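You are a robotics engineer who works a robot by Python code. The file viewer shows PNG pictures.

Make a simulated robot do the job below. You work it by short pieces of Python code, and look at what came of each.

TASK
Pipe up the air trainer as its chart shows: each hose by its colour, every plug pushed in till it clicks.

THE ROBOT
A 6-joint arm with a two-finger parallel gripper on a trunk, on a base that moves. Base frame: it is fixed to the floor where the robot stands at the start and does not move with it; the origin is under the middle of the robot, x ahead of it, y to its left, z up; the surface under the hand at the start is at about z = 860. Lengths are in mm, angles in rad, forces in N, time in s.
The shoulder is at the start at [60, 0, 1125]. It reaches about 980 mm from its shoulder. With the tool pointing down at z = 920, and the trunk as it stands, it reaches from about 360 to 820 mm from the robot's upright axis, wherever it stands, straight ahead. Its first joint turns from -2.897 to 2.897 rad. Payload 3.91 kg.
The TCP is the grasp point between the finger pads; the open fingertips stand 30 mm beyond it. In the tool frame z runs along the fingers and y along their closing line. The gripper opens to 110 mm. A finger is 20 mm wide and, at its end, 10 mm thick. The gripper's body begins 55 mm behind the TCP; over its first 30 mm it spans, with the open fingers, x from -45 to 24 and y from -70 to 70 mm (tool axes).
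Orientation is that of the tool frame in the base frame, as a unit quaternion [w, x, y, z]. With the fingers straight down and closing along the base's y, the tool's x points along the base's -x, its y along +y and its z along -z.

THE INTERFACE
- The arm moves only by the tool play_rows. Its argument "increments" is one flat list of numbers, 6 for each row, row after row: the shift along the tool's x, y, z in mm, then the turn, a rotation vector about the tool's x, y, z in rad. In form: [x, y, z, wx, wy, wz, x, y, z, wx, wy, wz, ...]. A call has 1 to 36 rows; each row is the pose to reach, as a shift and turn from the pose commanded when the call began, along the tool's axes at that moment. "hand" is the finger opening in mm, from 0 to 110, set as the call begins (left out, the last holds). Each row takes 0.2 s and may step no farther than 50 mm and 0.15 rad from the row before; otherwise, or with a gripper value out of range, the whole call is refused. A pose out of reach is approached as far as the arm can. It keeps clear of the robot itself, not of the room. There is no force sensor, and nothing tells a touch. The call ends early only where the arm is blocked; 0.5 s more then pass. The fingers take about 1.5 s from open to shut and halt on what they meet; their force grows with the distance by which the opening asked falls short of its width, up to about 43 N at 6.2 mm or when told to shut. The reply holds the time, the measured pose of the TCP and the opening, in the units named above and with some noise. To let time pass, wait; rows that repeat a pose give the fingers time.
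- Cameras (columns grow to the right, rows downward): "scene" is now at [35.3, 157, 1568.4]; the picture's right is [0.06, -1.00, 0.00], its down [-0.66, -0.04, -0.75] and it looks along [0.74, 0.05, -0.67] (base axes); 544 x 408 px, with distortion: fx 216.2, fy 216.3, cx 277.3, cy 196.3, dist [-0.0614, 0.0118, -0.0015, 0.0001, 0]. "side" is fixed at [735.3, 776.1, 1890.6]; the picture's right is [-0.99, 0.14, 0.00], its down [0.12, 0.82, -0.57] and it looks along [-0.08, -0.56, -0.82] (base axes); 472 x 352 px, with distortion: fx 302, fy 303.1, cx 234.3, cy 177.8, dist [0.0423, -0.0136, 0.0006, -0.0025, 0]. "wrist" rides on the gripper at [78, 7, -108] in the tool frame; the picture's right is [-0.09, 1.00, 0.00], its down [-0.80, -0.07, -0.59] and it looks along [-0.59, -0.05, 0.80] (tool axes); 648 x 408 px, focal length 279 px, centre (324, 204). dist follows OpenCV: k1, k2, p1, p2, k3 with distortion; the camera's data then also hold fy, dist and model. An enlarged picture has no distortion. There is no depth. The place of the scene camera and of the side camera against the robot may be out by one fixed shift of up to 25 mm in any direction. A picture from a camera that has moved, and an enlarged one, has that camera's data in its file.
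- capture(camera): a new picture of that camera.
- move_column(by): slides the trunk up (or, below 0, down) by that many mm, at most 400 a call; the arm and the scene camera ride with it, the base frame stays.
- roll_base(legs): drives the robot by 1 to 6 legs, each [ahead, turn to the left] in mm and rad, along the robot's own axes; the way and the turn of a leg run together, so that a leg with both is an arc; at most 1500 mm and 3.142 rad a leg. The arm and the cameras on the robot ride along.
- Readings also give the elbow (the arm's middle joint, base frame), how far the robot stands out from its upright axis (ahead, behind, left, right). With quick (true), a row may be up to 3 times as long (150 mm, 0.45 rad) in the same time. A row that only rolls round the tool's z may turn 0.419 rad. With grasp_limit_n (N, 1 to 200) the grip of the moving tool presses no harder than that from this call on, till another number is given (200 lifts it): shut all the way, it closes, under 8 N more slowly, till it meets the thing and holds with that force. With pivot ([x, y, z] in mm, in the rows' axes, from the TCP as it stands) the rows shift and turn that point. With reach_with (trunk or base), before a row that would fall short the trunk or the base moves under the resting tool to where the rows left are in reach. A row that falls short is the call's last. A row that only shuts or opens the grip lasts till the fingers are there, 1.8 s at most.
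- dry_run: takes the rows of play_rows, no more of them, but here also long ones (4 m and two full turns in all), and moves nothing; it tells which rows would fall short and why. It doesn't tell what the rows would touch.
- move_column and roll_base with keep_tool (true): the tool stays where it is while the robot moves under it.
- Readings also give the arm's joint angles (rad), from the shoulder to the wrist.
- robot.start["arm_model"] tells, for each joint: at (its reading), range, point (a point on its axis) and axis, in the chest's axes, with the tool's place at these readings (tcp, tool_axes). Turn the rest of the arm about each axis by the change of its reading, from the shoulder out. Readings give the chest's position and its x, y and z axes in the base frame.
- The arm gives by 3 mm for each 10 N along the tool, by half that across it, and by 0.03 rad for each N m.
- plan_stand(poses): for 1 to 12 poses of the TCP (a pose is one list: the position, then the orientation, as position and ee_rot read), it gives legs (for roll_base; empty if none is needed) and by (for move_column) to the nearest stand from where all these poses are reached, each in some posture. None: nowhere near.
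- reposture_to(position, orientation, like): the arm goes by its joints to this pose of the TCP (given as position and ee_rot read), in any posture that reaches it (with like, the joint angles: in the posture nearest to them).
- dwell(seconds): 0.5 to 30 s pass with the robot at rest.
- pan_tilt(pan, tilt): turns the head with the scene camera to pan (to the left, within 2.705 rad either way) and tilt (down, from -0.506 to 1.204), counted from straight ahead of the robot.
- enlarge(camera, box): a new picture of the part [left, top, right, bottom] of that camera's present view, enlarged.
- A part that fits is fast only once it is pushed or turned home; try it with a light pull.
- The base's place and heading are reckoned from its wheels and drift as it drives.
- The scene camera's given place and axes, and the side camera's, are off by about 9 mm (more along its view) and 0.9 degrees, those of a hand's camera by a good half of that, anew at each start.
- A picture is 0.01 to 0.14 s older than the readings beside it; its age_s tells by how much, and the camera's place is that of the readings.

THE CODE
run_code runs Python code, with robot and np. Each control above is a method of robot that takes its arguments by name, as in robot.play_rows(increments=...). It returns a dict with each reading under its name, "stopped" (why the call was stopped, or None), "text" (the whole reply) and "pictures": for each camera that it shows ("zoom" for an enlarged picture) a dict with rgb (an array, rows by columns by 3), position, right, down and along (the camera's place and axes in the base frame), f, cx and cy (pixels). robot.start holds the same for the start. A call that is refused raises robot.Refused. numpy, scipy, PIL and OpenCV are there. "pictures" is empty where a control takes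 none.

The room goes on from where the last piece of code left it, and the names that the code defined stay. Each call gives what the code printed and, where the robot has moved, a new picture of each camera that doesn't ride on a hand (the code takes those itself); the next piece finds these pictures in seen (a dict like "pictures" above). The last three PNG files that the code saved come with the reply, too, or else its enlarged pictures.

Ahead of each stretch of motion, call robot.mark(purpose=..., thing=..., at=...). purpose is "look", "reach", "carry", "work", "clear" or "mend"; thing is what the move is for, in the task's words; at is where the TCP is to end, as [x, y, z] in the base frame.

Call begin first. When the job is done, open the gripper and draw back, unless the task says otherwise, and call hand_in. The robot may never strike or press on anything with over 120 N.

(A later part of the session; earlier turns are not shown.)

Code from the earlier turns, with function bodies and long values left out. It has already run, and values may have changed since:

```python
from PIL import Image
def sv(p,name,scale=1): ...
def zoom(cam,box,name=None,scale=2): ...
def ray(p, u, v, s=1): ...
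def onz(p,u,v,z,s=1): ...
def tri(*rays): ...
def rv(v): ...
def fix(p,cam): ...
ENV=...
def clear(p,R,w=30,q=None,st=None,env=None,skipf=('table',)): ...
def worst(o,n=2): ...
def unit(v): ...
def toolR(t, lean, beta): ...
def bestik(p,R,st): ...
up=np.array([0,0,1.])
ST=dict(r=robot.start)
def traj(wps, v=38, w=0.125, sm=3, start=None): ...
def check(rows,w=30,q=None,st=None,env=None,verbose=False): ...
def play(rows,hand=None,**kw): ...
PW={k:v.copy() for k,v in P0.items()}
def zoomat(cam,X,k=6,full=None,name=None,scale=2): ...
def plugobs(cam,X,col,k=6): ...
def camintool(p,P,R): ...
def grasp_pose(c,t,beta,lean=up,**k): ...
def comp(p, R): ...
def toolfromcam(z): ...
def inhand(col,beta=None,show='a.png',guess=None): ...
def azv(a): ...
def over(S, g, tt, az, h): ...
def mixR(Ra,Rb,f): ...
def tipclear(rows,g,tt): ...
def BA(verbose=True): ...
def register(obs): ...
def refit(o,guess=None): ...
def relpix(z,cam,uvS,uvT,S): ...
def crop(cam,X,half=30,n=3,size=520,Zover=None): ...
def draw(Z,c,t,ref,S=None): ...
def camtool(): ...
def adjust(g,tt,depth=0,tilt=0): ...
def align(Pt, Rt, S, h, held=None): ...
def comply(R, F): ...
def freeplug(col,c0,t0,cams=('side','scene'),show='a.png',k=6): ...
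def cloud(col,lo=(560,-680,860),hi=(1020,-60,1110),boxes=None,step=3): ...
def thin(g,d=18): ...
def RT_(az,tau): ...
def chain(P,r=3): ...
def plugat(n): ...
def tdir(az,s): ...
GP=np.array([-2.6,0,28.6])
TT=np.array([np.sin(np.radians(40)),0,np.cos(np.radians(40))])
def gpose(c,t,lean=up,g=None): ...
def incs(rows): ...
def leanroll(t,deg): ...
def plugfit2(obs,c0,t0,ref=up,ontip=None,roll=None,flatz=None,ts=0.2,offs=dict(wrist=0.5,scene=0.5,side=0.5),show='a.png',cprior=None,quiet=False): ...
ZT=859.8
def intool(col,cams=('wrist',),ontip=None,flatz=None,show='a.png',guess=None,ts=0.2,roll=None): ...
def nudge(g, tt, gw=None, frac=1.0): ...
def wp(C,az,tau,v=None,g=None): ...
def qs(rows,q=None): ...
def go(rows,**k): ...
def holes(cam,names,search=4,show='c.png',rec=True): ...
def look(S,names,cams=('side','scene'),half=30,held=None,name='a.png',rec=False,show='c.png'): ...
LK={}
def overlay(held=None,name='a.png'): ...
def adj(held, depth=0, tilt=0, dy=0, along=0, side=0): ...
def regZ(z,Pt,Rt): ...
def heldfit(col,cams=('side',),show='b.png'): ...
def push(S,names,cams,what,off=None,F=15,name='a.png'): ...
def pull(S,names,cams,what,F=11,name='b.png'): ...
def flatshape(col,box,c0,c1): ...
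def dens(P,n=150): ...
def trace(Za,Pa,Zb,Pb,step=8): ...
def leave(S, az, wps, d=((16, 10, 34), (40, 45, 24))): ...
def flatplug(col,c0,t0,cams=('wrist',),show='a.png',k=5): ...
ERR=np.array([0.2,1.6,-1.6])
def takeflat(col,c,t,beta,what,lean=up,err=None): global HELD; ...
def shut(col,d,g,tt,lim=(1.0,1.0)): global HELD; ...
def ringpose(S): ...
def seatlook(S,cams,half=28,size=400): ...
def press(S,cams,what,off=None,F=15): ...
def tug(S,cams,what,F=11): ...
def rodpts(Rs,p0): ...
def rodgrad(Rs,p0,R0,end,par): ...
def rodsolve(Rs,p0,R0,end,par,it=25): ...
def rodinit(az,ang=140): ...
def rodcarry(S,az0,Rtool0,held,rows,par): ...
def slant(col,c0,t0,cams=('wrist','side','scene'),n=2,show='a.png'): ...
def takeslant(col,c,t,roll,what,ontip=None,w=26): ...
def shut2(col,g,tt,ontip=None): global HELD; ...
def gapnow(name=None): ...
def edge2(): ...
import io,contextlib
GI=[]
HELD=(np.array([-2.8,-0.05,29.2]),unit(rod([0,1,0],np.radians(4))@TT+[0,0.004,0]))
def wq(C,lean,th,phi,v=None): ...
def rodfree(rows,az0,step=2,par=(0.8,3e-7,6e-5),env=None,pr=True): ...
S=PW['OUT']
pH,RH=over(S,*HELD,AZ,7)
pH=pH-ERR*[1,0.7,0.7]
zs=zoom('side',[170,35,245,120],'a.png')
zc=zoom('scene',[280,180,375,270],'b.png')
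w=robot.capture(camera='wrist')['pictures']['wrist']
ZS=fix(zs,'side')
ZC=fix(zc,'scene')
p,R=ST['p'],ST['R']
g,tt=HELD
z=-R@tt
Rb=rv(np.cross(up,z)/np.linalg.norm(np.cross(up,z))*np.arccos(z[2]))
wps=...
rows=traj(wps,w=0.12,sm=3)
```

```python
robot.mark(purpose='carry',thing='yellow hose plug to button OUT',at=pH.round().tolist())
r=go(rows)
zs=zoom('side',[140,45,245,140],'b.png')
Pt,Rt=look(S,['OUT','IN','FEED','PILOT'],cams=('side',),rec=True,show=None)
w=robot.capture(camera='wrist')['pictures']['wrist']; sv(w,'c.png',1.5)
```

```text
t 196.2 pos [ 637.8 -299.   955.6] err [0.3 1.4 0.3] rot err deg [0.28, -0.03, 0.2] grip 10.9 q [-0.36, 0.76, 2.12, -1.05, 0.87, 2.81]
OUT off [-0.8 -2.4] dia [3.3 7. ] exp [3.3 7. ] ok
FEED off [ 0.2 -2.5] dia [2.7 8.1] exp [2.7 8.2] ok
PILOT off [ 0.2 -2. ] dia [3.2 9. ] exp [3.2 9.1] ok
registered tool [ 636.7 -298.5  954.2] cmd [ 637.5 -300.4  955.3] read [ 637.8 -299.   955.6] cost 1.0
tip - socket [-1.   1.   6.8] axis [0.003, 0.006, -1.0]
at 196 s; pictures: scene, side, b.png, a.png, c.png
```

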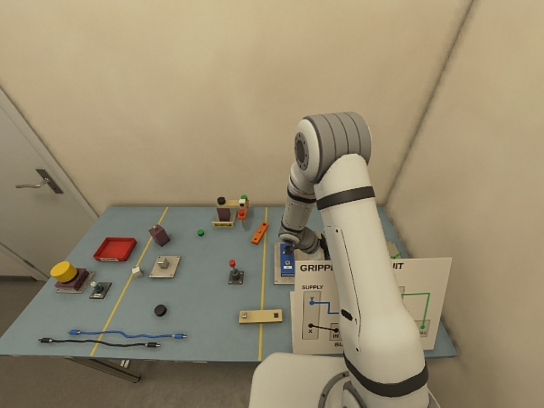

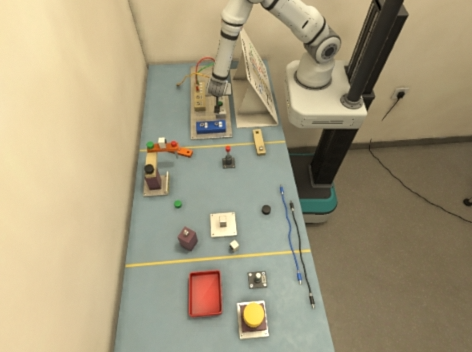

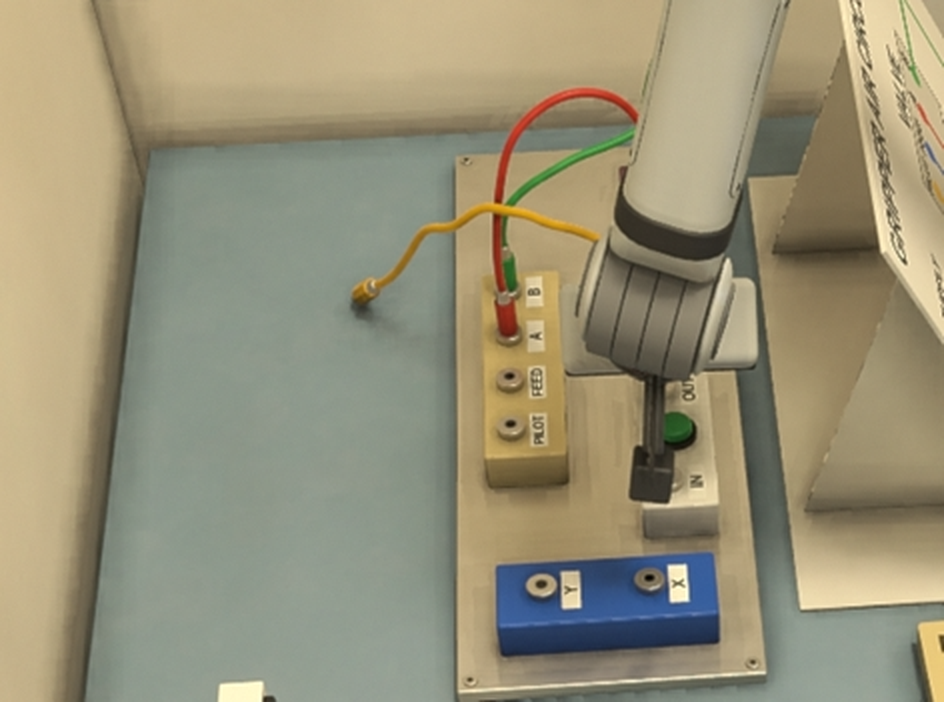

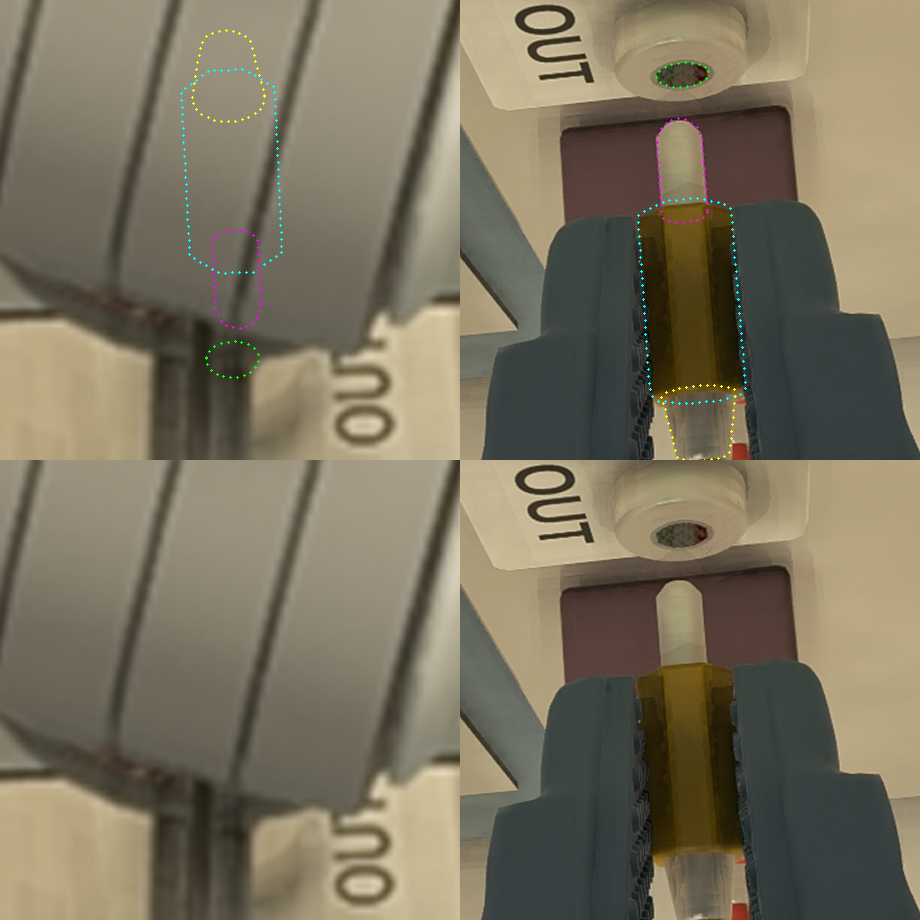

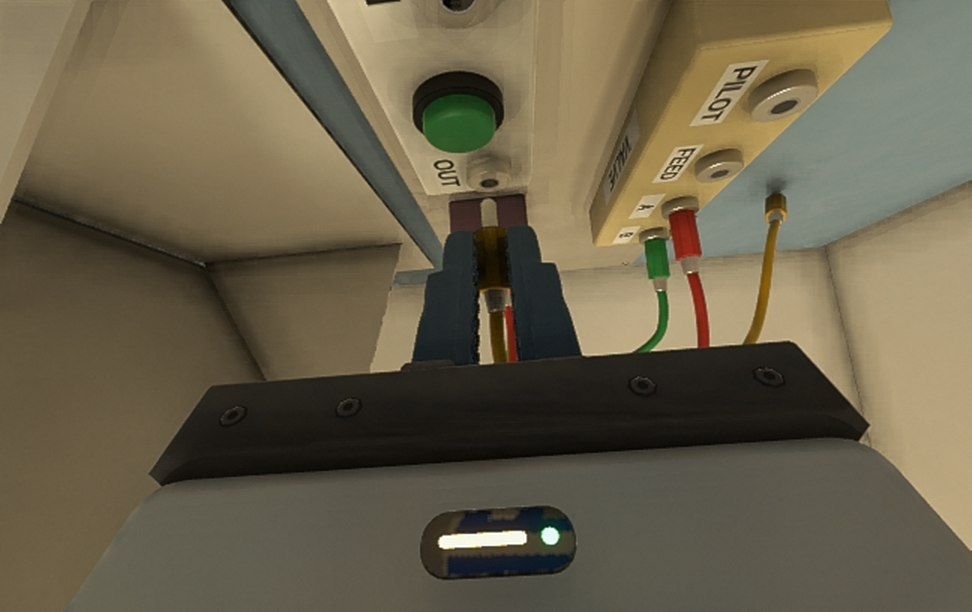

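```python
HELD=adj(HELD,0.5,1.3,0,-0.25,0); overlay(name='b.png')
def depth(S,names):
    with contextlib.redirect_stdout(io.StringIO()):
        o=holes('wrist',names,show=None,rec=False); Pt,Rt=register(o)
    z=zoom('wrist',[285,112,375,169]); GI.append(z['rgb'][:,170:450])
    e=Pt+Rt@(HELD[0]+25*HELD[1])-S; return e.round(2).tolist(),round(float(Pt[2]-ST['cp'][2]),2),len(o)
GI=[]
p1,R1=align(Pt,Rt,S,0.8); seat=p1-[0,0,14.5]
robot.mark(purpose='work',thing='yellow hose plug into button OUT',at=seat.round().tolist())
play(traj([(p1,R1,3.5),(seat,R1,4)],sm=1,w=0.03)); print('cmd gap 0',depth(S,['FEED','PILOT']))
Image.fromarray(np.hstack(GI)).save('a.png')
```

```text
tip - socket [-1.   1.5  7.3] axis [0.005, 0.028, -1.0]
t 197.9 pos [ 637.1 -298.3  934.5] err [-1.6  2.3  0.8] rot err deg [-0.21, -0.14, -0.01] grip 10.9 q [-0.37, 0.82, 2.1, -1.08, 0.89, 2.86]
cmd gap 0 ([0.03, 0.27, -11.57], 0.8, 2)
at 198 s; pictures: scene, side, b.png, a.png
```

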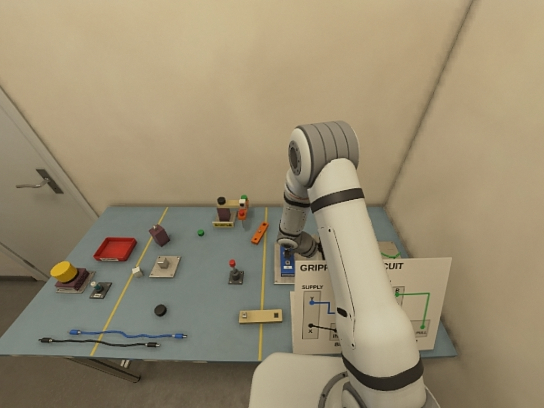

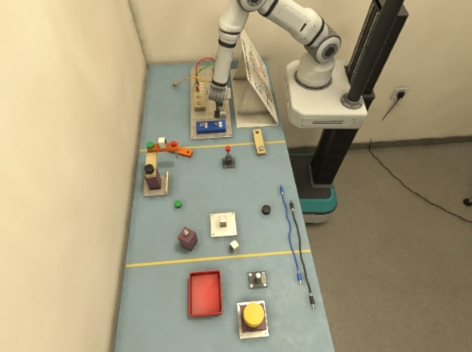

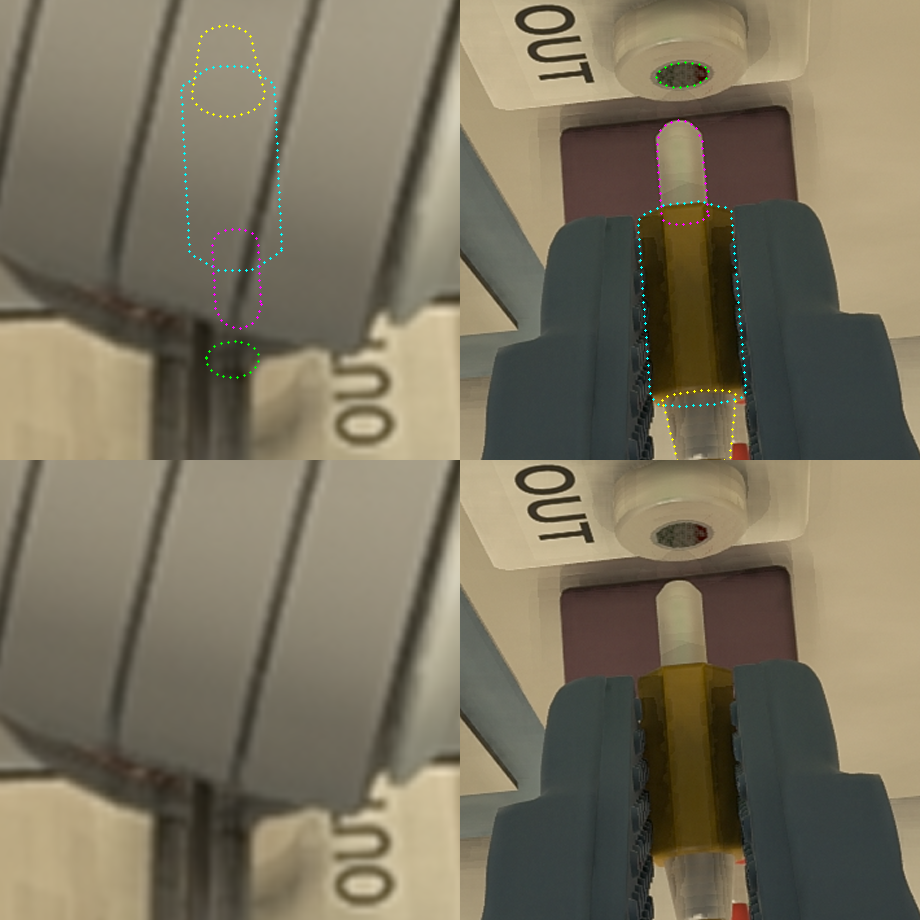

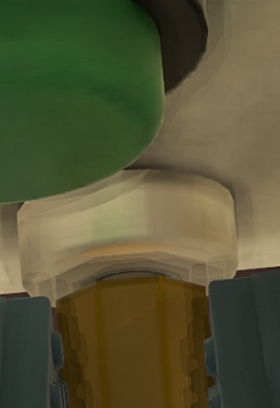

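```python
for F in(10,24):
    with contextlib.redirect_stdout(io.StringIO()): play(traj([(seat+comply(R1,F),R1,4)],sm=0.01))
    print('push',F,depth(S,['FEED','PILOT']))
LK['neutral']=seat.copy(); z0=depth(S,['FEED','PILOT'])[0][2]
robot.mark(purpose='work',thing='yellow hose plug in button OUT, light pull',at=(seat+[0,0,4]).round().tolist())
for F in(11,16,22):
    with contextlib.redirect_stdout(io.StringIO()): play(traj([(seat-comply(R1,F),R1,4)],sm=0.01))
    d=depth(S,['FEED','PILOT']); print('pull',F,d)
    if d[0][2]>z0+0.7: break
Image.fromarray(np.hstack(GI[-5:])).save('a.png')
```

```text
push 10 ([-0.17, 0.67, -13.33], 1.32, 2)
push 24 ([-0.19, 0.69, -13.38], 4.35, 2)
pull 11 ([-0.04, 0.4, -13.42], -3.34, 2)
pull 16 ([-0.03, 0.39, -13.42], -4.45, 2)
pull 22 ([0.07, 0.34, -12.66], -4.89, 2)
at 201 s; pictures: scene, side, a.png
```

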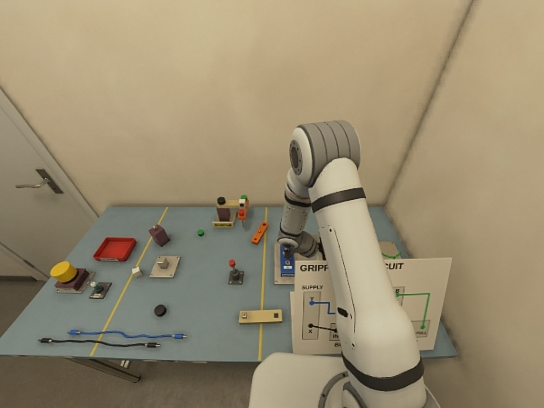

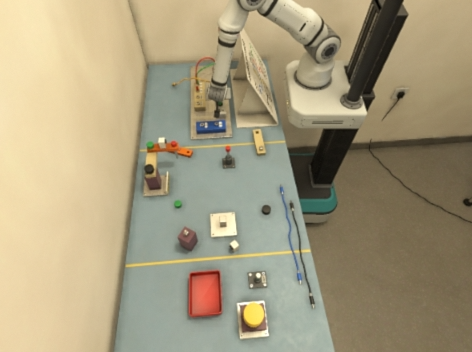

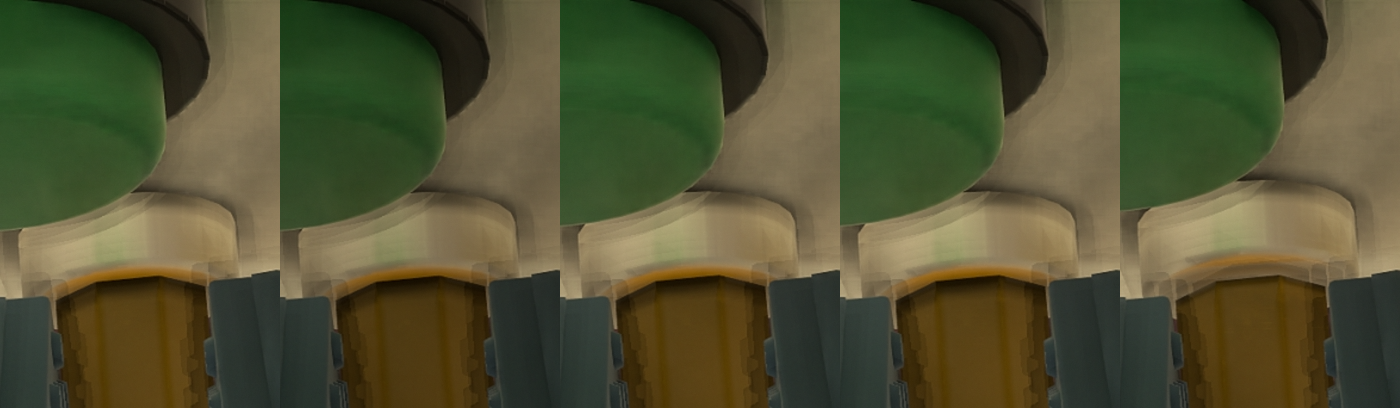

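```python
robot.mark(purpose='work',thing='yellow hose plug into button OUT',at=seat.round().tolist())
LK['neutral']=seat+[0,0,0.6]
play(traj([(seat+comply(R1,24),R1,4),(seat+comply(R1,24)+[0,0,0.1],R1,0.1),(LK['neutral'],R1,4)],sm=0.01)); print(depth(S,['FEED','PILOT']))
Image.fromarray(np.hstack(GI[-4:])).save('c.png')
zs=zoom('side',[160,55,225,110],'b.png')
zw=zoom('wrist',[420,90,560,240],'a.png',1.5)
```

```text
t 202.0 pos [ 638.2 -298.   933.5] err [-0.5  2.6 -0.8] rot err deg [0.12, -0.13, 0.06] grip 10.9 q [-0.36, 0.82, 2.1, -1.08, 0.88, 2.86]
([0.41, -0.45, -13.78], -1.84, 2)
at 202 s; pictures: scene, side, c.png, b.png, a.png
```

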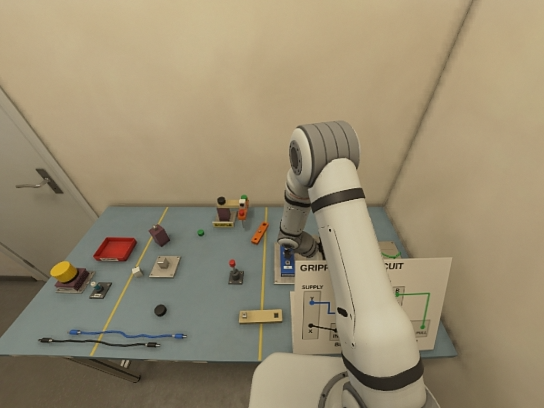

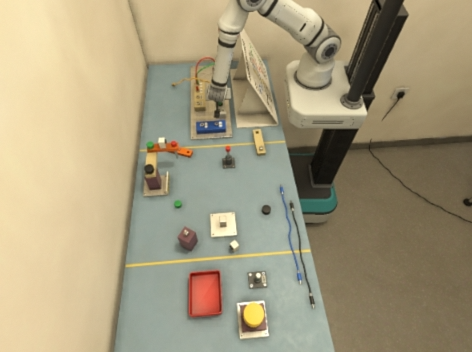

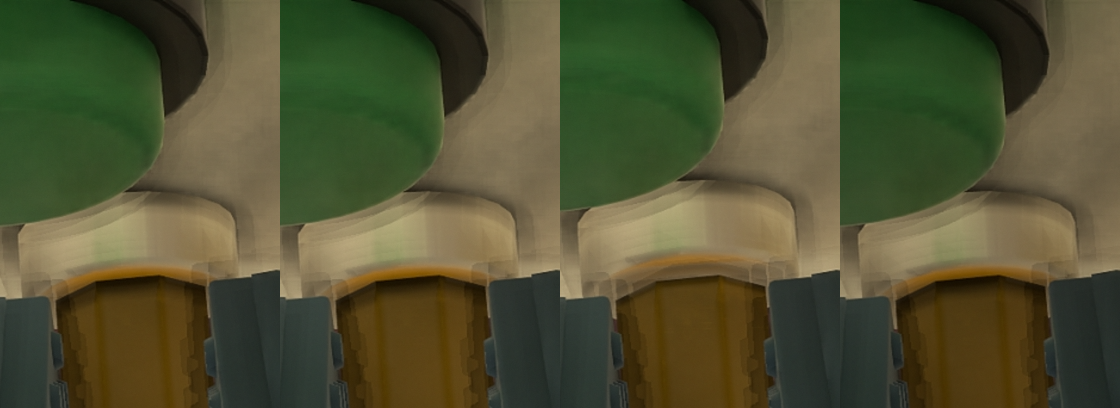

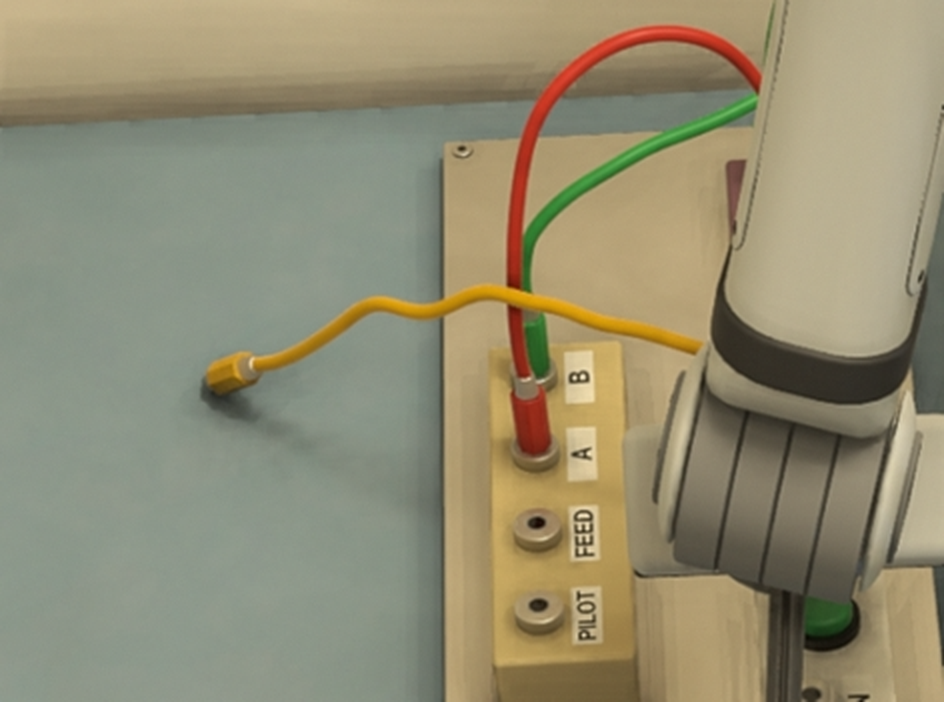

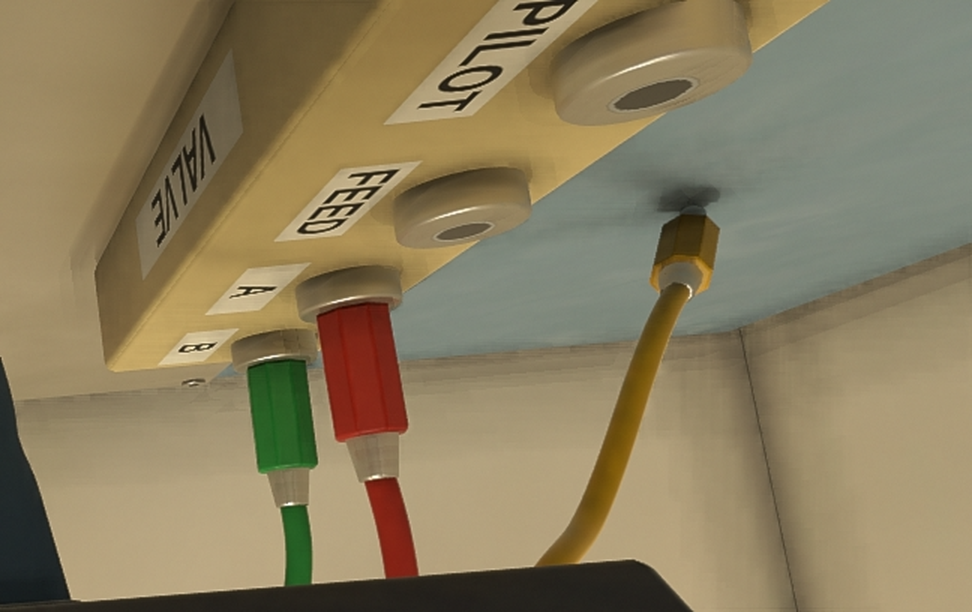

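```python
ZS=fix(zs,'side');ZW=fix(zw,'wrist')
c0,e=tri(ray(ZS,231,373,2),ray(ZW,686,250,1.5)); print(c0,e)
po=[plugobs('side',c0,'yellow'),plugobs('wrist',c0,'yellow',6)]
cF,tF=plugfit2(po,c0,tdir(-42,42),ontip=ZT,show='a.png',ts=0.3,offs=dict(side=0.5,wrist=1.0))
ENV['pOUT']=plugat('OUT')
for ro in(-45,-22,0,22,45,67):
    pG,RG=gpose(cF,tF,leanroll(tF,ro)); q=bestik(pG,RG,ST['st']); print(ro,'cam az %.0f'%np.degrees(np.arctan2(RG[1,0],RG[0,0])),None if q is None else (q.round(2).tolist(),worst(clear(pG,RG,26,q,ST['st'],skipf=()),4)))
for az in(10,20,35,50,70,90):
    p,R=over(PW['PILOT'],GP,TT,az,-13.7); q=bestik(p,R,ST['st']); print('PILOT',az,q.round(2).tolist(),worst(clear(p,R,26,q,ST['st']),4))
```

```text
[ 842.4 -476.8  875.2] [0.2, 0.2]
c [ 842.9 -478.6  871. ] az -59 slope 20 roll 28 tipz 860.4 cost 94.4 offs [0.5 0.2 3.  2.1]
-45 cam az -94 ([0.22, 0.98, 1.88, -3.16, 0.52, 1.17], [('hred', -26), ('hgreen', -21), ('valve', -10), ('pB', -3)])
-22 cam az -78 ([0.16, 0.95, 1.76, -2.33, 0.22, 0.11], [('hred', -18), ('table', 3), ('hgreen', 6), ('valve', 12)])
0 cam az -59 ([0.09, 0.99, 1.61, -1.17, 0.39, -1.27], [('table', 9), ('hred', 25), ('hgreen', 29), ('pB', 37)])
22 cam az -40 ([0.02, 1.07, 1.44, -0.98, 0.72, -1.71], [('table', 3), ('hgreen', 58), ('pB', 58), ('valve', 60)])
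45 cam az -25 ([-0.05, 1.19, 1.26, -1.0, 1.03, -1.99], [('table', -3), ('wallB', 42), ('plate', 67), ('valve', 68)])
67 cam az -14 ([-0.09, 1.32, 1.11, -1.1, 1.28, -2.24], [('table', -6), ('wallB', 24), ('chart', 45), ('plate', 61)])
PILOT 10 [-0.11, 1.11, 1.26, -0.14, 1.46, 2.99] [('valve', 5), ('plate', 38), ('pA', 59), ('hred', 63)]
PILOT 20 [-0.15, 1.09, 1.3, -0.22, 1.43, 2.9] [('valve', 5), ('plate', 38), ('pA', 60), ('button', 63)]
PILOT 35 [-0.2, 1.06, 1.38, -0.35, 1.34, 2.78] [('valve', 5), ('plate', 38), ('button', 59), ('pA', 63)]
PILOT 50 [-0.25, 1.01, 1.49, -0.49, 1.23, 2.68] [('valve', 5), ('plate', 38), ('button', 56), ('supply', 66)]
PILOT 70 [-0.31, 0.94, 1.65, -0.7, 1.06, 2.6] [('valve', 5), ('plate', 38), ('button', 53), ('supply', 62)]
PILOT 90 [-0.34, 0.87, 1.84, -0.97, 0.87, 2.58] [('valve', 5), ('plate', 38), ('button', 51), ('supply', 57)]
at 202 s; pictures: a.png
```

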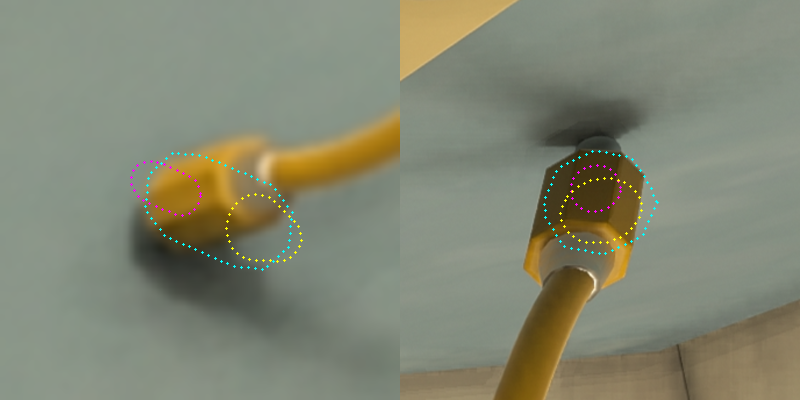

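```python
cT,e=tri(ray(ZS,254,365,2),ray(ZW,679,288,1.5)); h1,e1=tri(ray(ZS,330,328,2),ray(ZW,612,462,1.5)); print('collar top',cT,e,'hose',h1,e1)
tipw=onz(ZW,692,216,863,1.5); tips=onz(ZS,211,389,863,2); print(tipw,tips)
t=unit(c0-cT); print('az',np.degrees(np.arctan2(t[1],t[0])),'slope',np.degrees(np.arcsin(-t[2])))
def showplug(c,t,cams,half=35,name='a.png',size=420):
    Image.fromarray(np.hstack([draw(crop(cam,c,half,size=size,n=2),c,t,up) for cam in cams])).save(name)
tF=tdir(-38,38); cF=np.array([842.6,-477.5,876.3]); showplug(cF,tF,('side','wrist'))
GM=np.array([2.6,0,28.6]); TM=TT*[-1,1,1]
def gposeM(c,t,lean=up):
    R=toolR(t,lean,-40); return np.array(c)-R@GM,R
ENV['hyel']=chain([[636,-321,935],[640,-325,965],[665,-340,990],[700,-358,997],[740,-385,985],[775,-415,950],[805,-445,912],[828,-465,890]])
for ro in(-10,0,22,35):
    pG,RG=gposeM(cF,tF,leanroll(tF,ro)); q=bestik(pG,RG,ST['st']); print(ro,'cam az %.0f'%np.degrees(np.arctan2(RG[1,0],RG[0,0])),None if q is None else (q.round(2).tolist(),worst(clear(pG,RG,26,q,ST['st'],skipf=()),4)))
```

```text
collar top [ 831.9 -464.7  887.7] [0.3, 0.3] hose [ 796.  -431.6  930.2] [3.8, 3.8]
[ 852.8 -489.2  863. ] [ 852.1 -483.5  863. ]
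az -49.276458830870844 slope 37.80935003089832
-10 cam az 134 ([0.23, 0.98, 1.51, 0.12, 0.41, 0.31], [('table', 13), ('hyel', 14), ('hred', 14), ('hgreen', 36)])
0 cam az 142 ([0.19, 1.0, 1.47, -0.15, 0.48, 0.45], [('hyel', 14), ('hred', 15), ('table', 16), ('hgreen', 42)])
22 cam az 159 ([0.1, 1.04, 1.4, -0.55, 0.65, 0.58], [('table', 10), ('hyel', 13), ('hred', 17), ('hgreen', 52)])
35 cam az 168 ([0.05, 1.07, 1.37, -0.73, 0.75, 0.6], [('table', 8), ('hyel', 11), ('hred', 18), ('pA', 56)])
at 202 s; pictures: a.png
```

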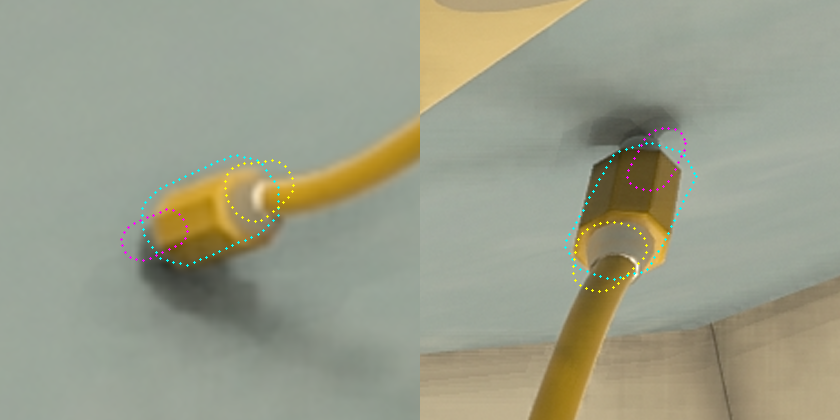

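```python
tF=tdir(-50,36); cF=np.array([842.4,-477.0,875.6]); showplug(cF,tF,('side','wrist'))
ENV['hyel']=chain([[636,-321,935],[640,-325,965],[665,-340,990],[700,-358,997],[740,-385,985],[772,-410,957],[796,-431,930],[820,-453,900]])
BM=44; TM=np.array([-np.sin(np.radians(BM)),0,np.cos(np.radians(BM))]); GM=np.array([2.2,0,28.8])
def gposeM(c,t,lean=up):
    R=toolR(t,lean,-BM); return np.array(c)-R@GM,R
for ro in(-10,0,10,22):
    pG,RG=gposeM(cF,tF,leanroll(tF,ro)); q=bestik(pG,RG,ST['st']); print(ro,'cam az %.0f'%np.degrees(np.arctan2(RG[1,0],RG[0,0])),None if q is None else (q.round(2).tolist(),worst(clear(pG,RG,26,q,ST['st'],skipf=()),4)))
pG,RG=gposeM(cF,tF,leanroll(tF,10)); pre=pG-40*RG[:,2]+[6,-6,0]-ERR
wps=leave(S,85,[(np.array([730,-250,1050.]),RT_(95,20)),(np.array([830,-350,1060.]),RT_(118,10)),(np.array([850,-455,1000.]),RG),(pre,RG,22)],d=((20,18,42),(48,58,34)))
rows=traj(wps,w=0.14,v=40,sm=2.5); q=check(rows,26); q=check(rows[4:],26,q=qs(rows[:4])[-1]); print(qs(rows)[:,3:].round(2).T.tolist())
```

```text
-10 cam az 123 ([0.22, 0.99, 1.49, 0.04, 0.44, 0.59], [('table', 13), ('hyel', 18), ('hred', 20), ('hgreen', 53)])
0 cam az 130 ([0.18, 1.01, 1.43, -0.17, 0.56, 0.68], [('table', 15), ('hyel', 22), ('hred', 26), ('plate', 60)])
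10 cam az 137 ([0.14, 1.04, 1.36, -0.32, 0.68, 0.72], [('table', 13), ('hyel', 22), ('hred', 32), ('plate', 62)])
22 cam az 146 ([0.09, 1.09, 1.29, -0.47, 0.81, 0.71], [('table', 10), ('hyel', 22), ('hred', 39), ('plate', 64)])
rows 19 joint margin 0.15 max dq 0.25 q end [0.14, 0.98, 1.36, -0.3, 0.74, 0.69] [('pOUT', (5, 0)), ('button', (7, 0)), ('hyel', (11, 0)), ('btn', (18, 2))]
rows 15 joint margin 0.36 max dq 0.25 q end [0.14, 0.98, 1.36, -0.3, 0.74, 0.69] [('hyel', (33, 14)), ('btn', (38, 0)), ('pOUT', (44, 0)), ('hred', (49, 14))]
[[-1.07, -1.05, -1.01, -0.95, -0.88, -0.79, -0.68, -0.57, -0.48, -0.39, -0.3, -0.24, -0.23, -0.25, -0.27, -0.29, -0.29, -0.3, -0.3], [0.88, 0.87, 0.86, 0.84, 0.82, 0.79, 0.77, 0.76, 0.75, 0.74, 0.75, 0.78, 0.8, 0.81, 0.8, 0.79, 0.76, 0.75, 0.74], [2.85, 2.83, 2.8, 2.74, 2.65, 2.5, 2.3, 2.07, 1.83, 1.58, 1.32, 1.11, 0.95, 0.82, 0.73, 0.69, 0.69, 0.69, 0.69]]
at 202 s; pictures: a.png
```

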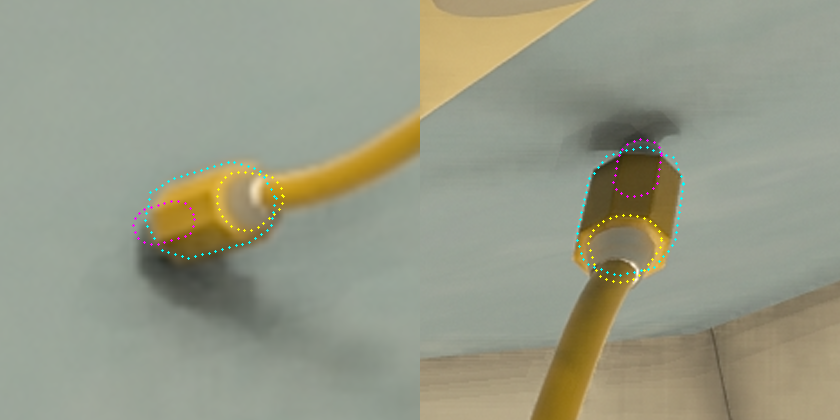

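```python
q=check(rows,26,verbose=True)
print(pG,pre if 'pre' in globals() else None,cF,tF,GM,TM)
for c in ['scene','side']:
    p=robot.capture(camera=c)['pictures'][c]; sv(p,c+'.png',2)
z=zoomat('side',cF,3,name='a.png',scale=2)
```

```text
0 [ 638.9 -298.8  936. ] [-0.36, 0.81, 2.1, -1.07, 0.88, 2.85] [('pOUT', 5), ('button', 7)]
1 [ 639.3 -293.7  940.6] [-0.37, 0.8, 2.1, -1.05, 0.87, 2.83] [('pOUT', 6), ('button', 12)]
2 [ 640.1 -285.1  949.2] [-0.38, 0.77, 2.1, -1.01, 0.86, 2.8] [('pOUT', 12), ('hyel', 15)]
3 [ 641.1 -274.   962.7] [-0.38, 0.72, 2.11, -0.95, 0.84, 2.74] [('btn', 23), ('hyel', 25)]
4 [ 645.8 -262.4  980.9] [-0.38, 0.66, 2.11, -0.88, 0.82, 2.65] [('hyel', 38), ('btn', 38)]
5 [ 661.7 -254.5 1001.6] [-0.37, 0.61, 2.08, -0.79, 0.79, 2.5] [('hyel', 49), ('btn', 59)]
6 [ 689.  -251.4 1022.8] [-0.33, 0.57, 2.02, -0.68, 0.77, 2.3] [('hyel', 64), ('btn', 86)]
7 [ 720.4 -256.7 1040.2] [-0.28, 0.56, 1.94, -0.57, 0.76, 2.07] [('hyel', 74), ('valve', 108)]
8 [ 750.  -272.4 1050.7] [-0.22, 0.57, 1.86, -0.48, 0.75, 1.83] [('hyel', 76), ('hred', 97)]
9 [ 777.9 -297.9 1054.8] [-0.15, 0.6, 1.77, -0.39, 0.74, 1.58] [('hyel', 74), ('hred', 81)]
10 [ 804.6 -325.7 1056.6] [-0.08, 0.64, 1.68, -0.3, 0.75, 1.32] [('hyel', 74), ('hred', 79)]
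11 [ 824.5 -355.3 1051.6] [-0.02, 0.7, 1.58, -0.24, 0.78, 1.11] [('hyel', 73), ('hred', 82)]
12 [ 836.8 -387.1 1038.6] [0.03, 0.76, 1.51, -0.23, 0.8, 0.95] [('hyel', 67), ('hred', 81)]
13 [ 843.3 -419.9 1019.7] [0.07, 0.82, 1.45, -0.25, 0.81, 0.82] [('hyel', 61), ('hred', 86)]
14 [ 847.5 -445.  1000.2] [0.1, 0.88, 1.4, -0.27, 0.8, 0.73] [('hyel', 57), ('hred', 86)]
15 [ 849.1 -460.   980.1] [0.12, 0.92, 1.37, -0.29, 0.79, 0.69] [('hyel', 51), ('hred', 70)]
16 [ 848.7 -466.4  961.1] [0.13, 0.95, 1.36, -0.29, 0.76, 0.69] [('hyel', 41), ('hred', 57)]
17 [ 848.3 -469.9  949.2] [0.13, 0.97, 1.36, -0.3, 0.75, 0.69] [('hyel', 35), ('hred', 51)]
18 [ 848.2 -471.3  944.7] [0.14, 0.98, 1.36, -0.3, 0.74, 0.69] [('hyel', 33), ('hred', 49)]
rows 19 joint margin 0.15 max dq 0.25 q end [0.14, 0.98, 1.36, -0.3, 0.74, 0.69] [('pOUT', (5, 0)), ('button', (7, 0)), ('hyel', (11, 0)), ('btn', (18, 2))]
[ 843.3 -472.3  904.1] [ 848.2 -471.3  944.7] [ 842.4 -477.   875.6] [ 0.5 -0.6 -0.6] [ 2.2  0.  28.8] [-0.7  0.   0.7]
at 202 s; pictures: scene.png, side.png, a.png
```

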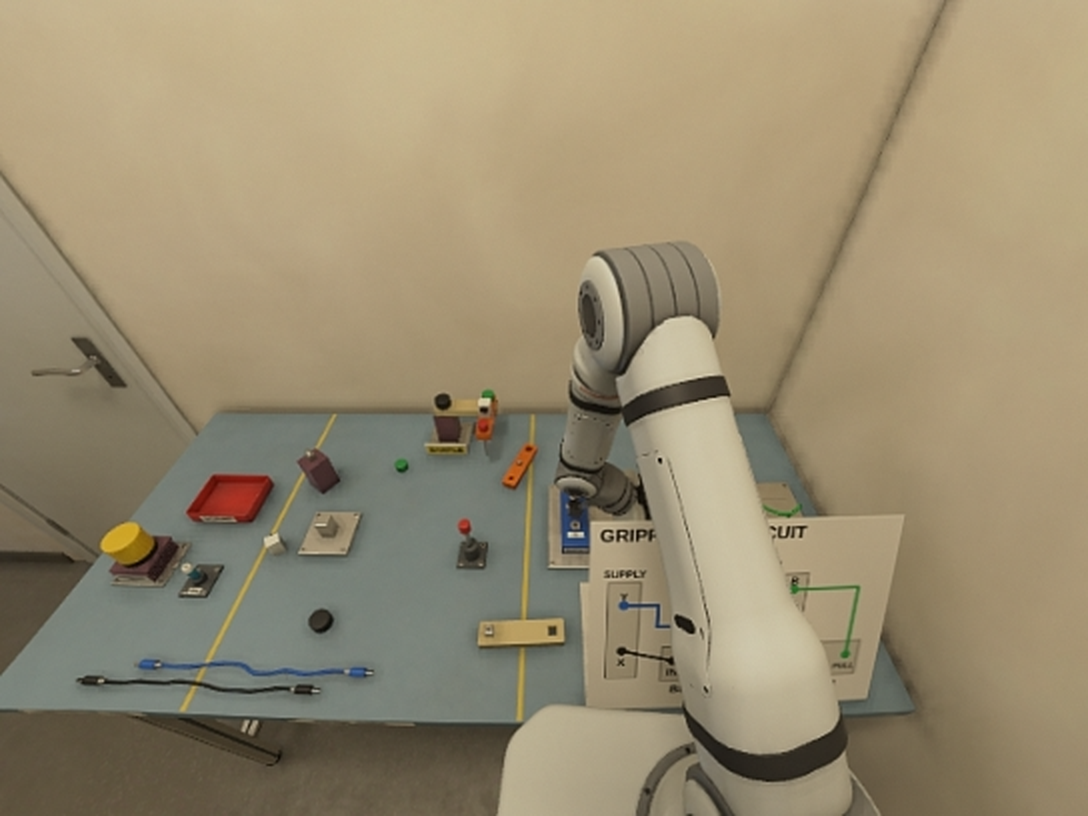

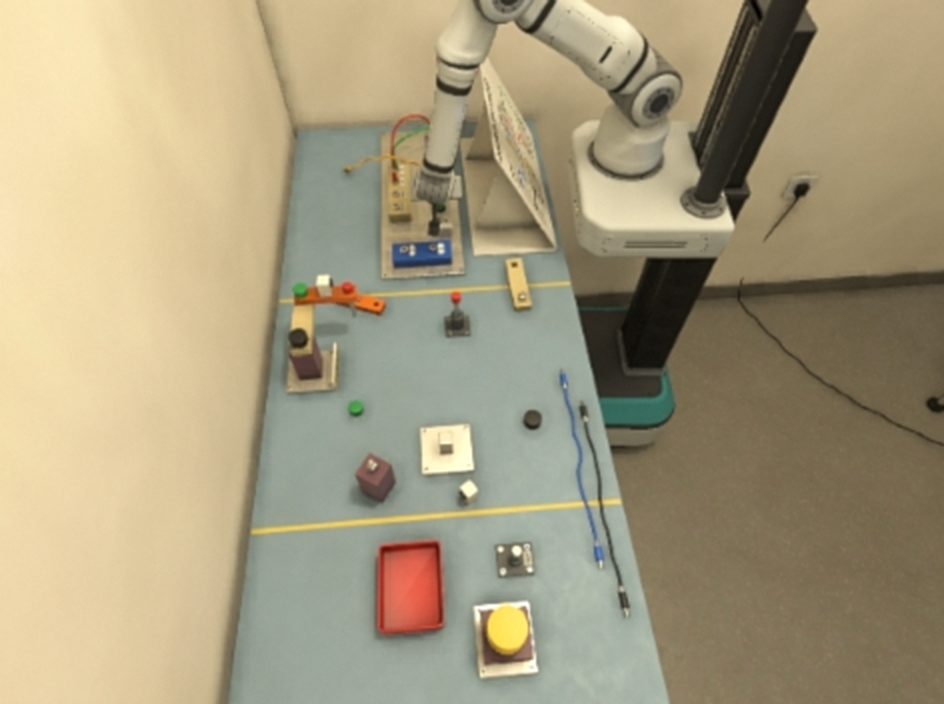

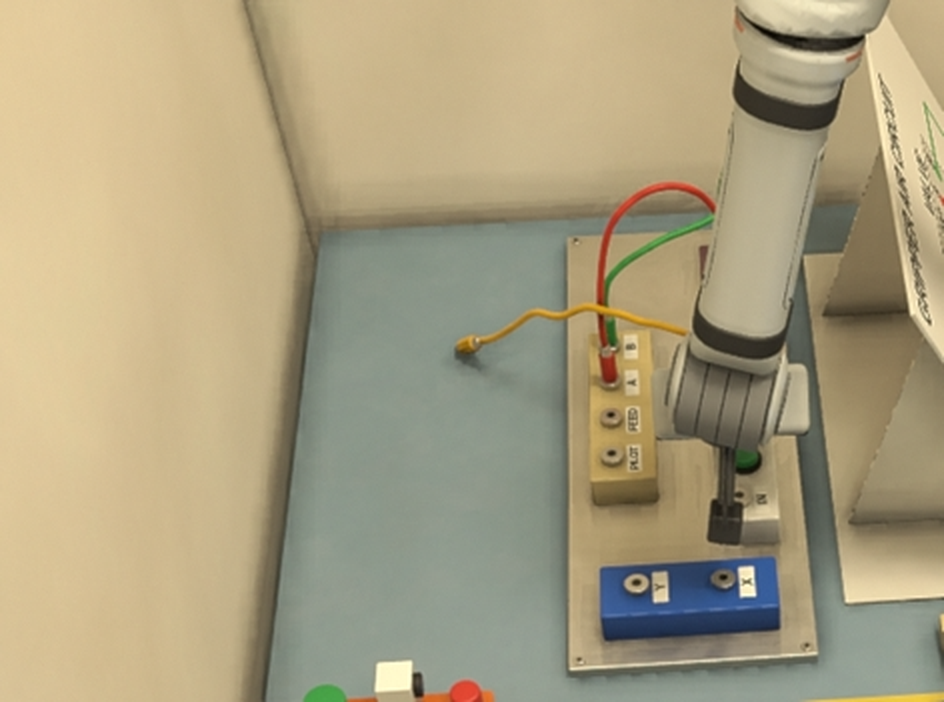

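```python
robot.mark(purpose='reach',thing='yellow hose free plug',at=pG.round().tolist()); go(rows,hand=26)
w=robot.capture(camera='wrist')['pictures']['wrist']; sv(w,'w.png',2)
showplug(cF,tF,('wrist','side','scene'),half=40)
```

```text
t 206.4 pos [ 846.7 -469.   943.4] err [-1.5  2.3 -1.3] rot err deg [-0.18, 0.04, -0.18] grip 25.9 q [0.13, 0.98, 1.36, -0.3, 0.74, 0.7]
at 206 s; pictures: scene, side, w.png, a.png
```

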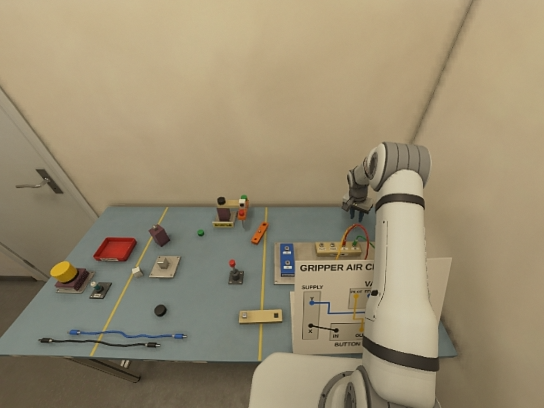

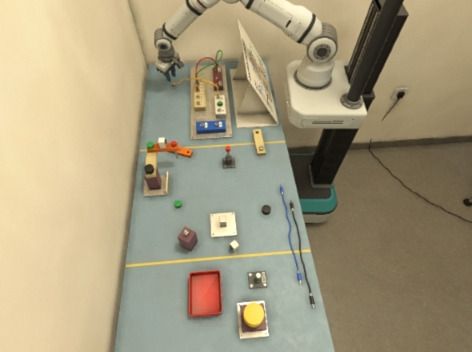

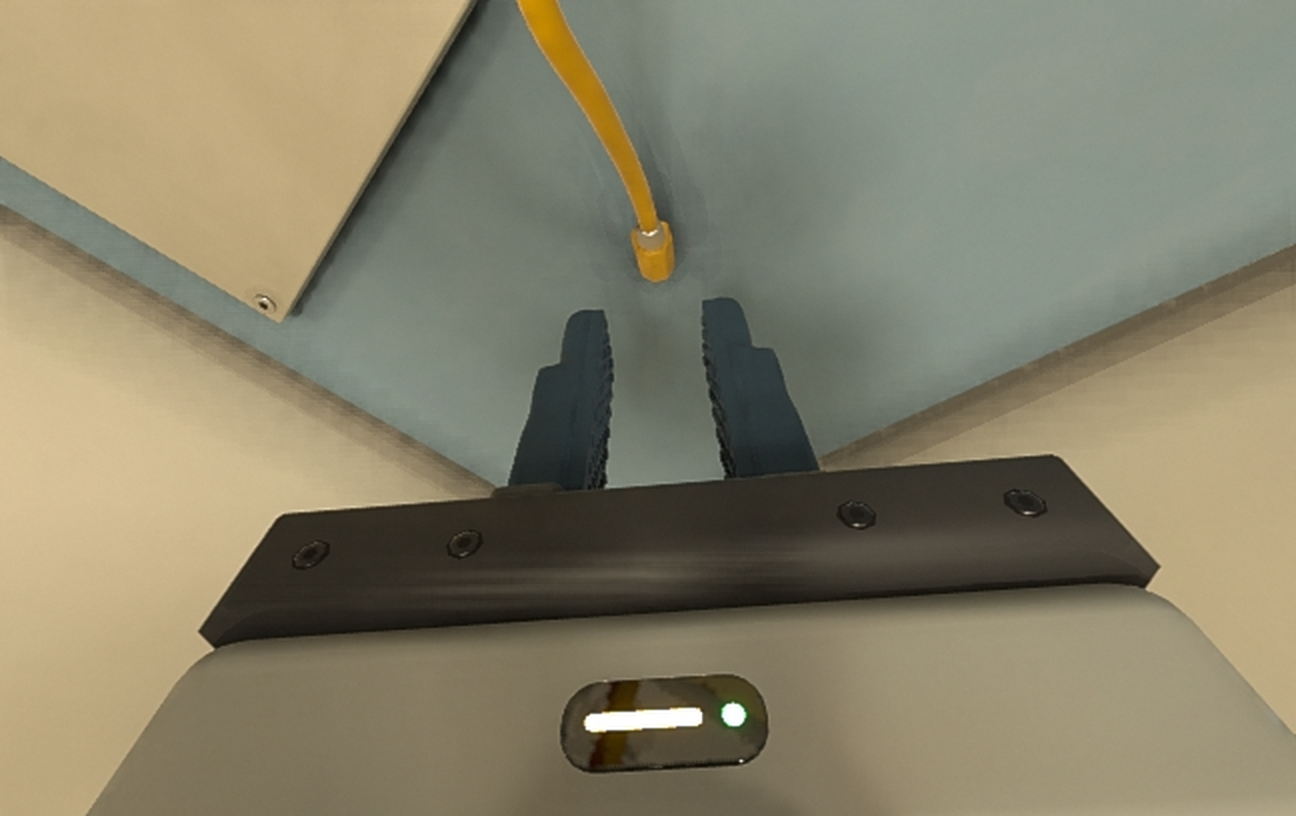

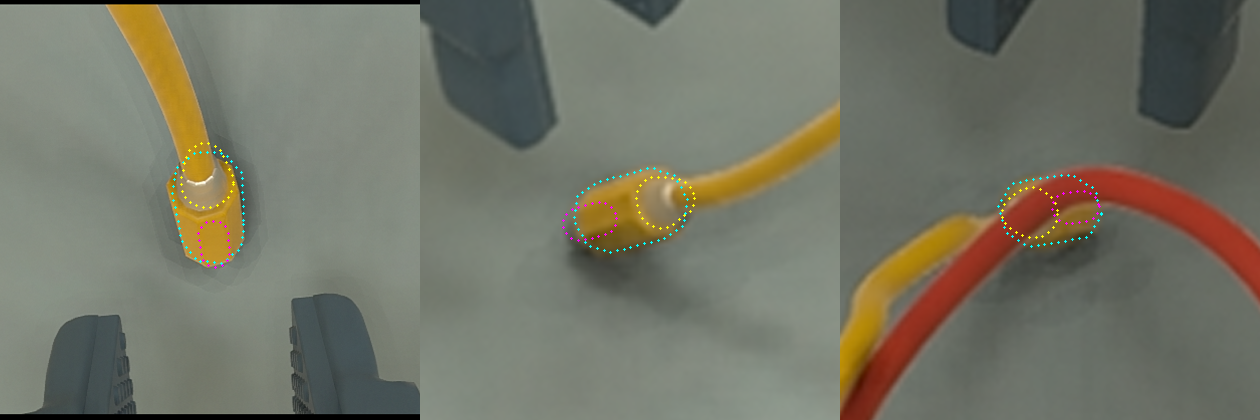

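```python
c1,t1=slant('yellow',cF,tF,cams=('wrist','side'),n=2,show='b.png')
CSs=[crop('wrist',cF,20,size=600),crop('side',cF,20,size=600,n=4)]
Image.fromarray(np.hstack([Z['rgb'] for Z in CSs])).save('a.png')
```

```text
c [ 843.6 -477.5  879. ] az -55 slope 52 roll 22 tipz 858.6 cost 47.1 offs [-0.2  0.4  0.6  1.8]
c [ 843.6 -477.5  878.9] az -55 slope 52 roll 21 tipz 858.6 cost 46.8 offs [-0.2  0.4  0.6  1.8]
at 206 s; pictures: b.png, a.png
```

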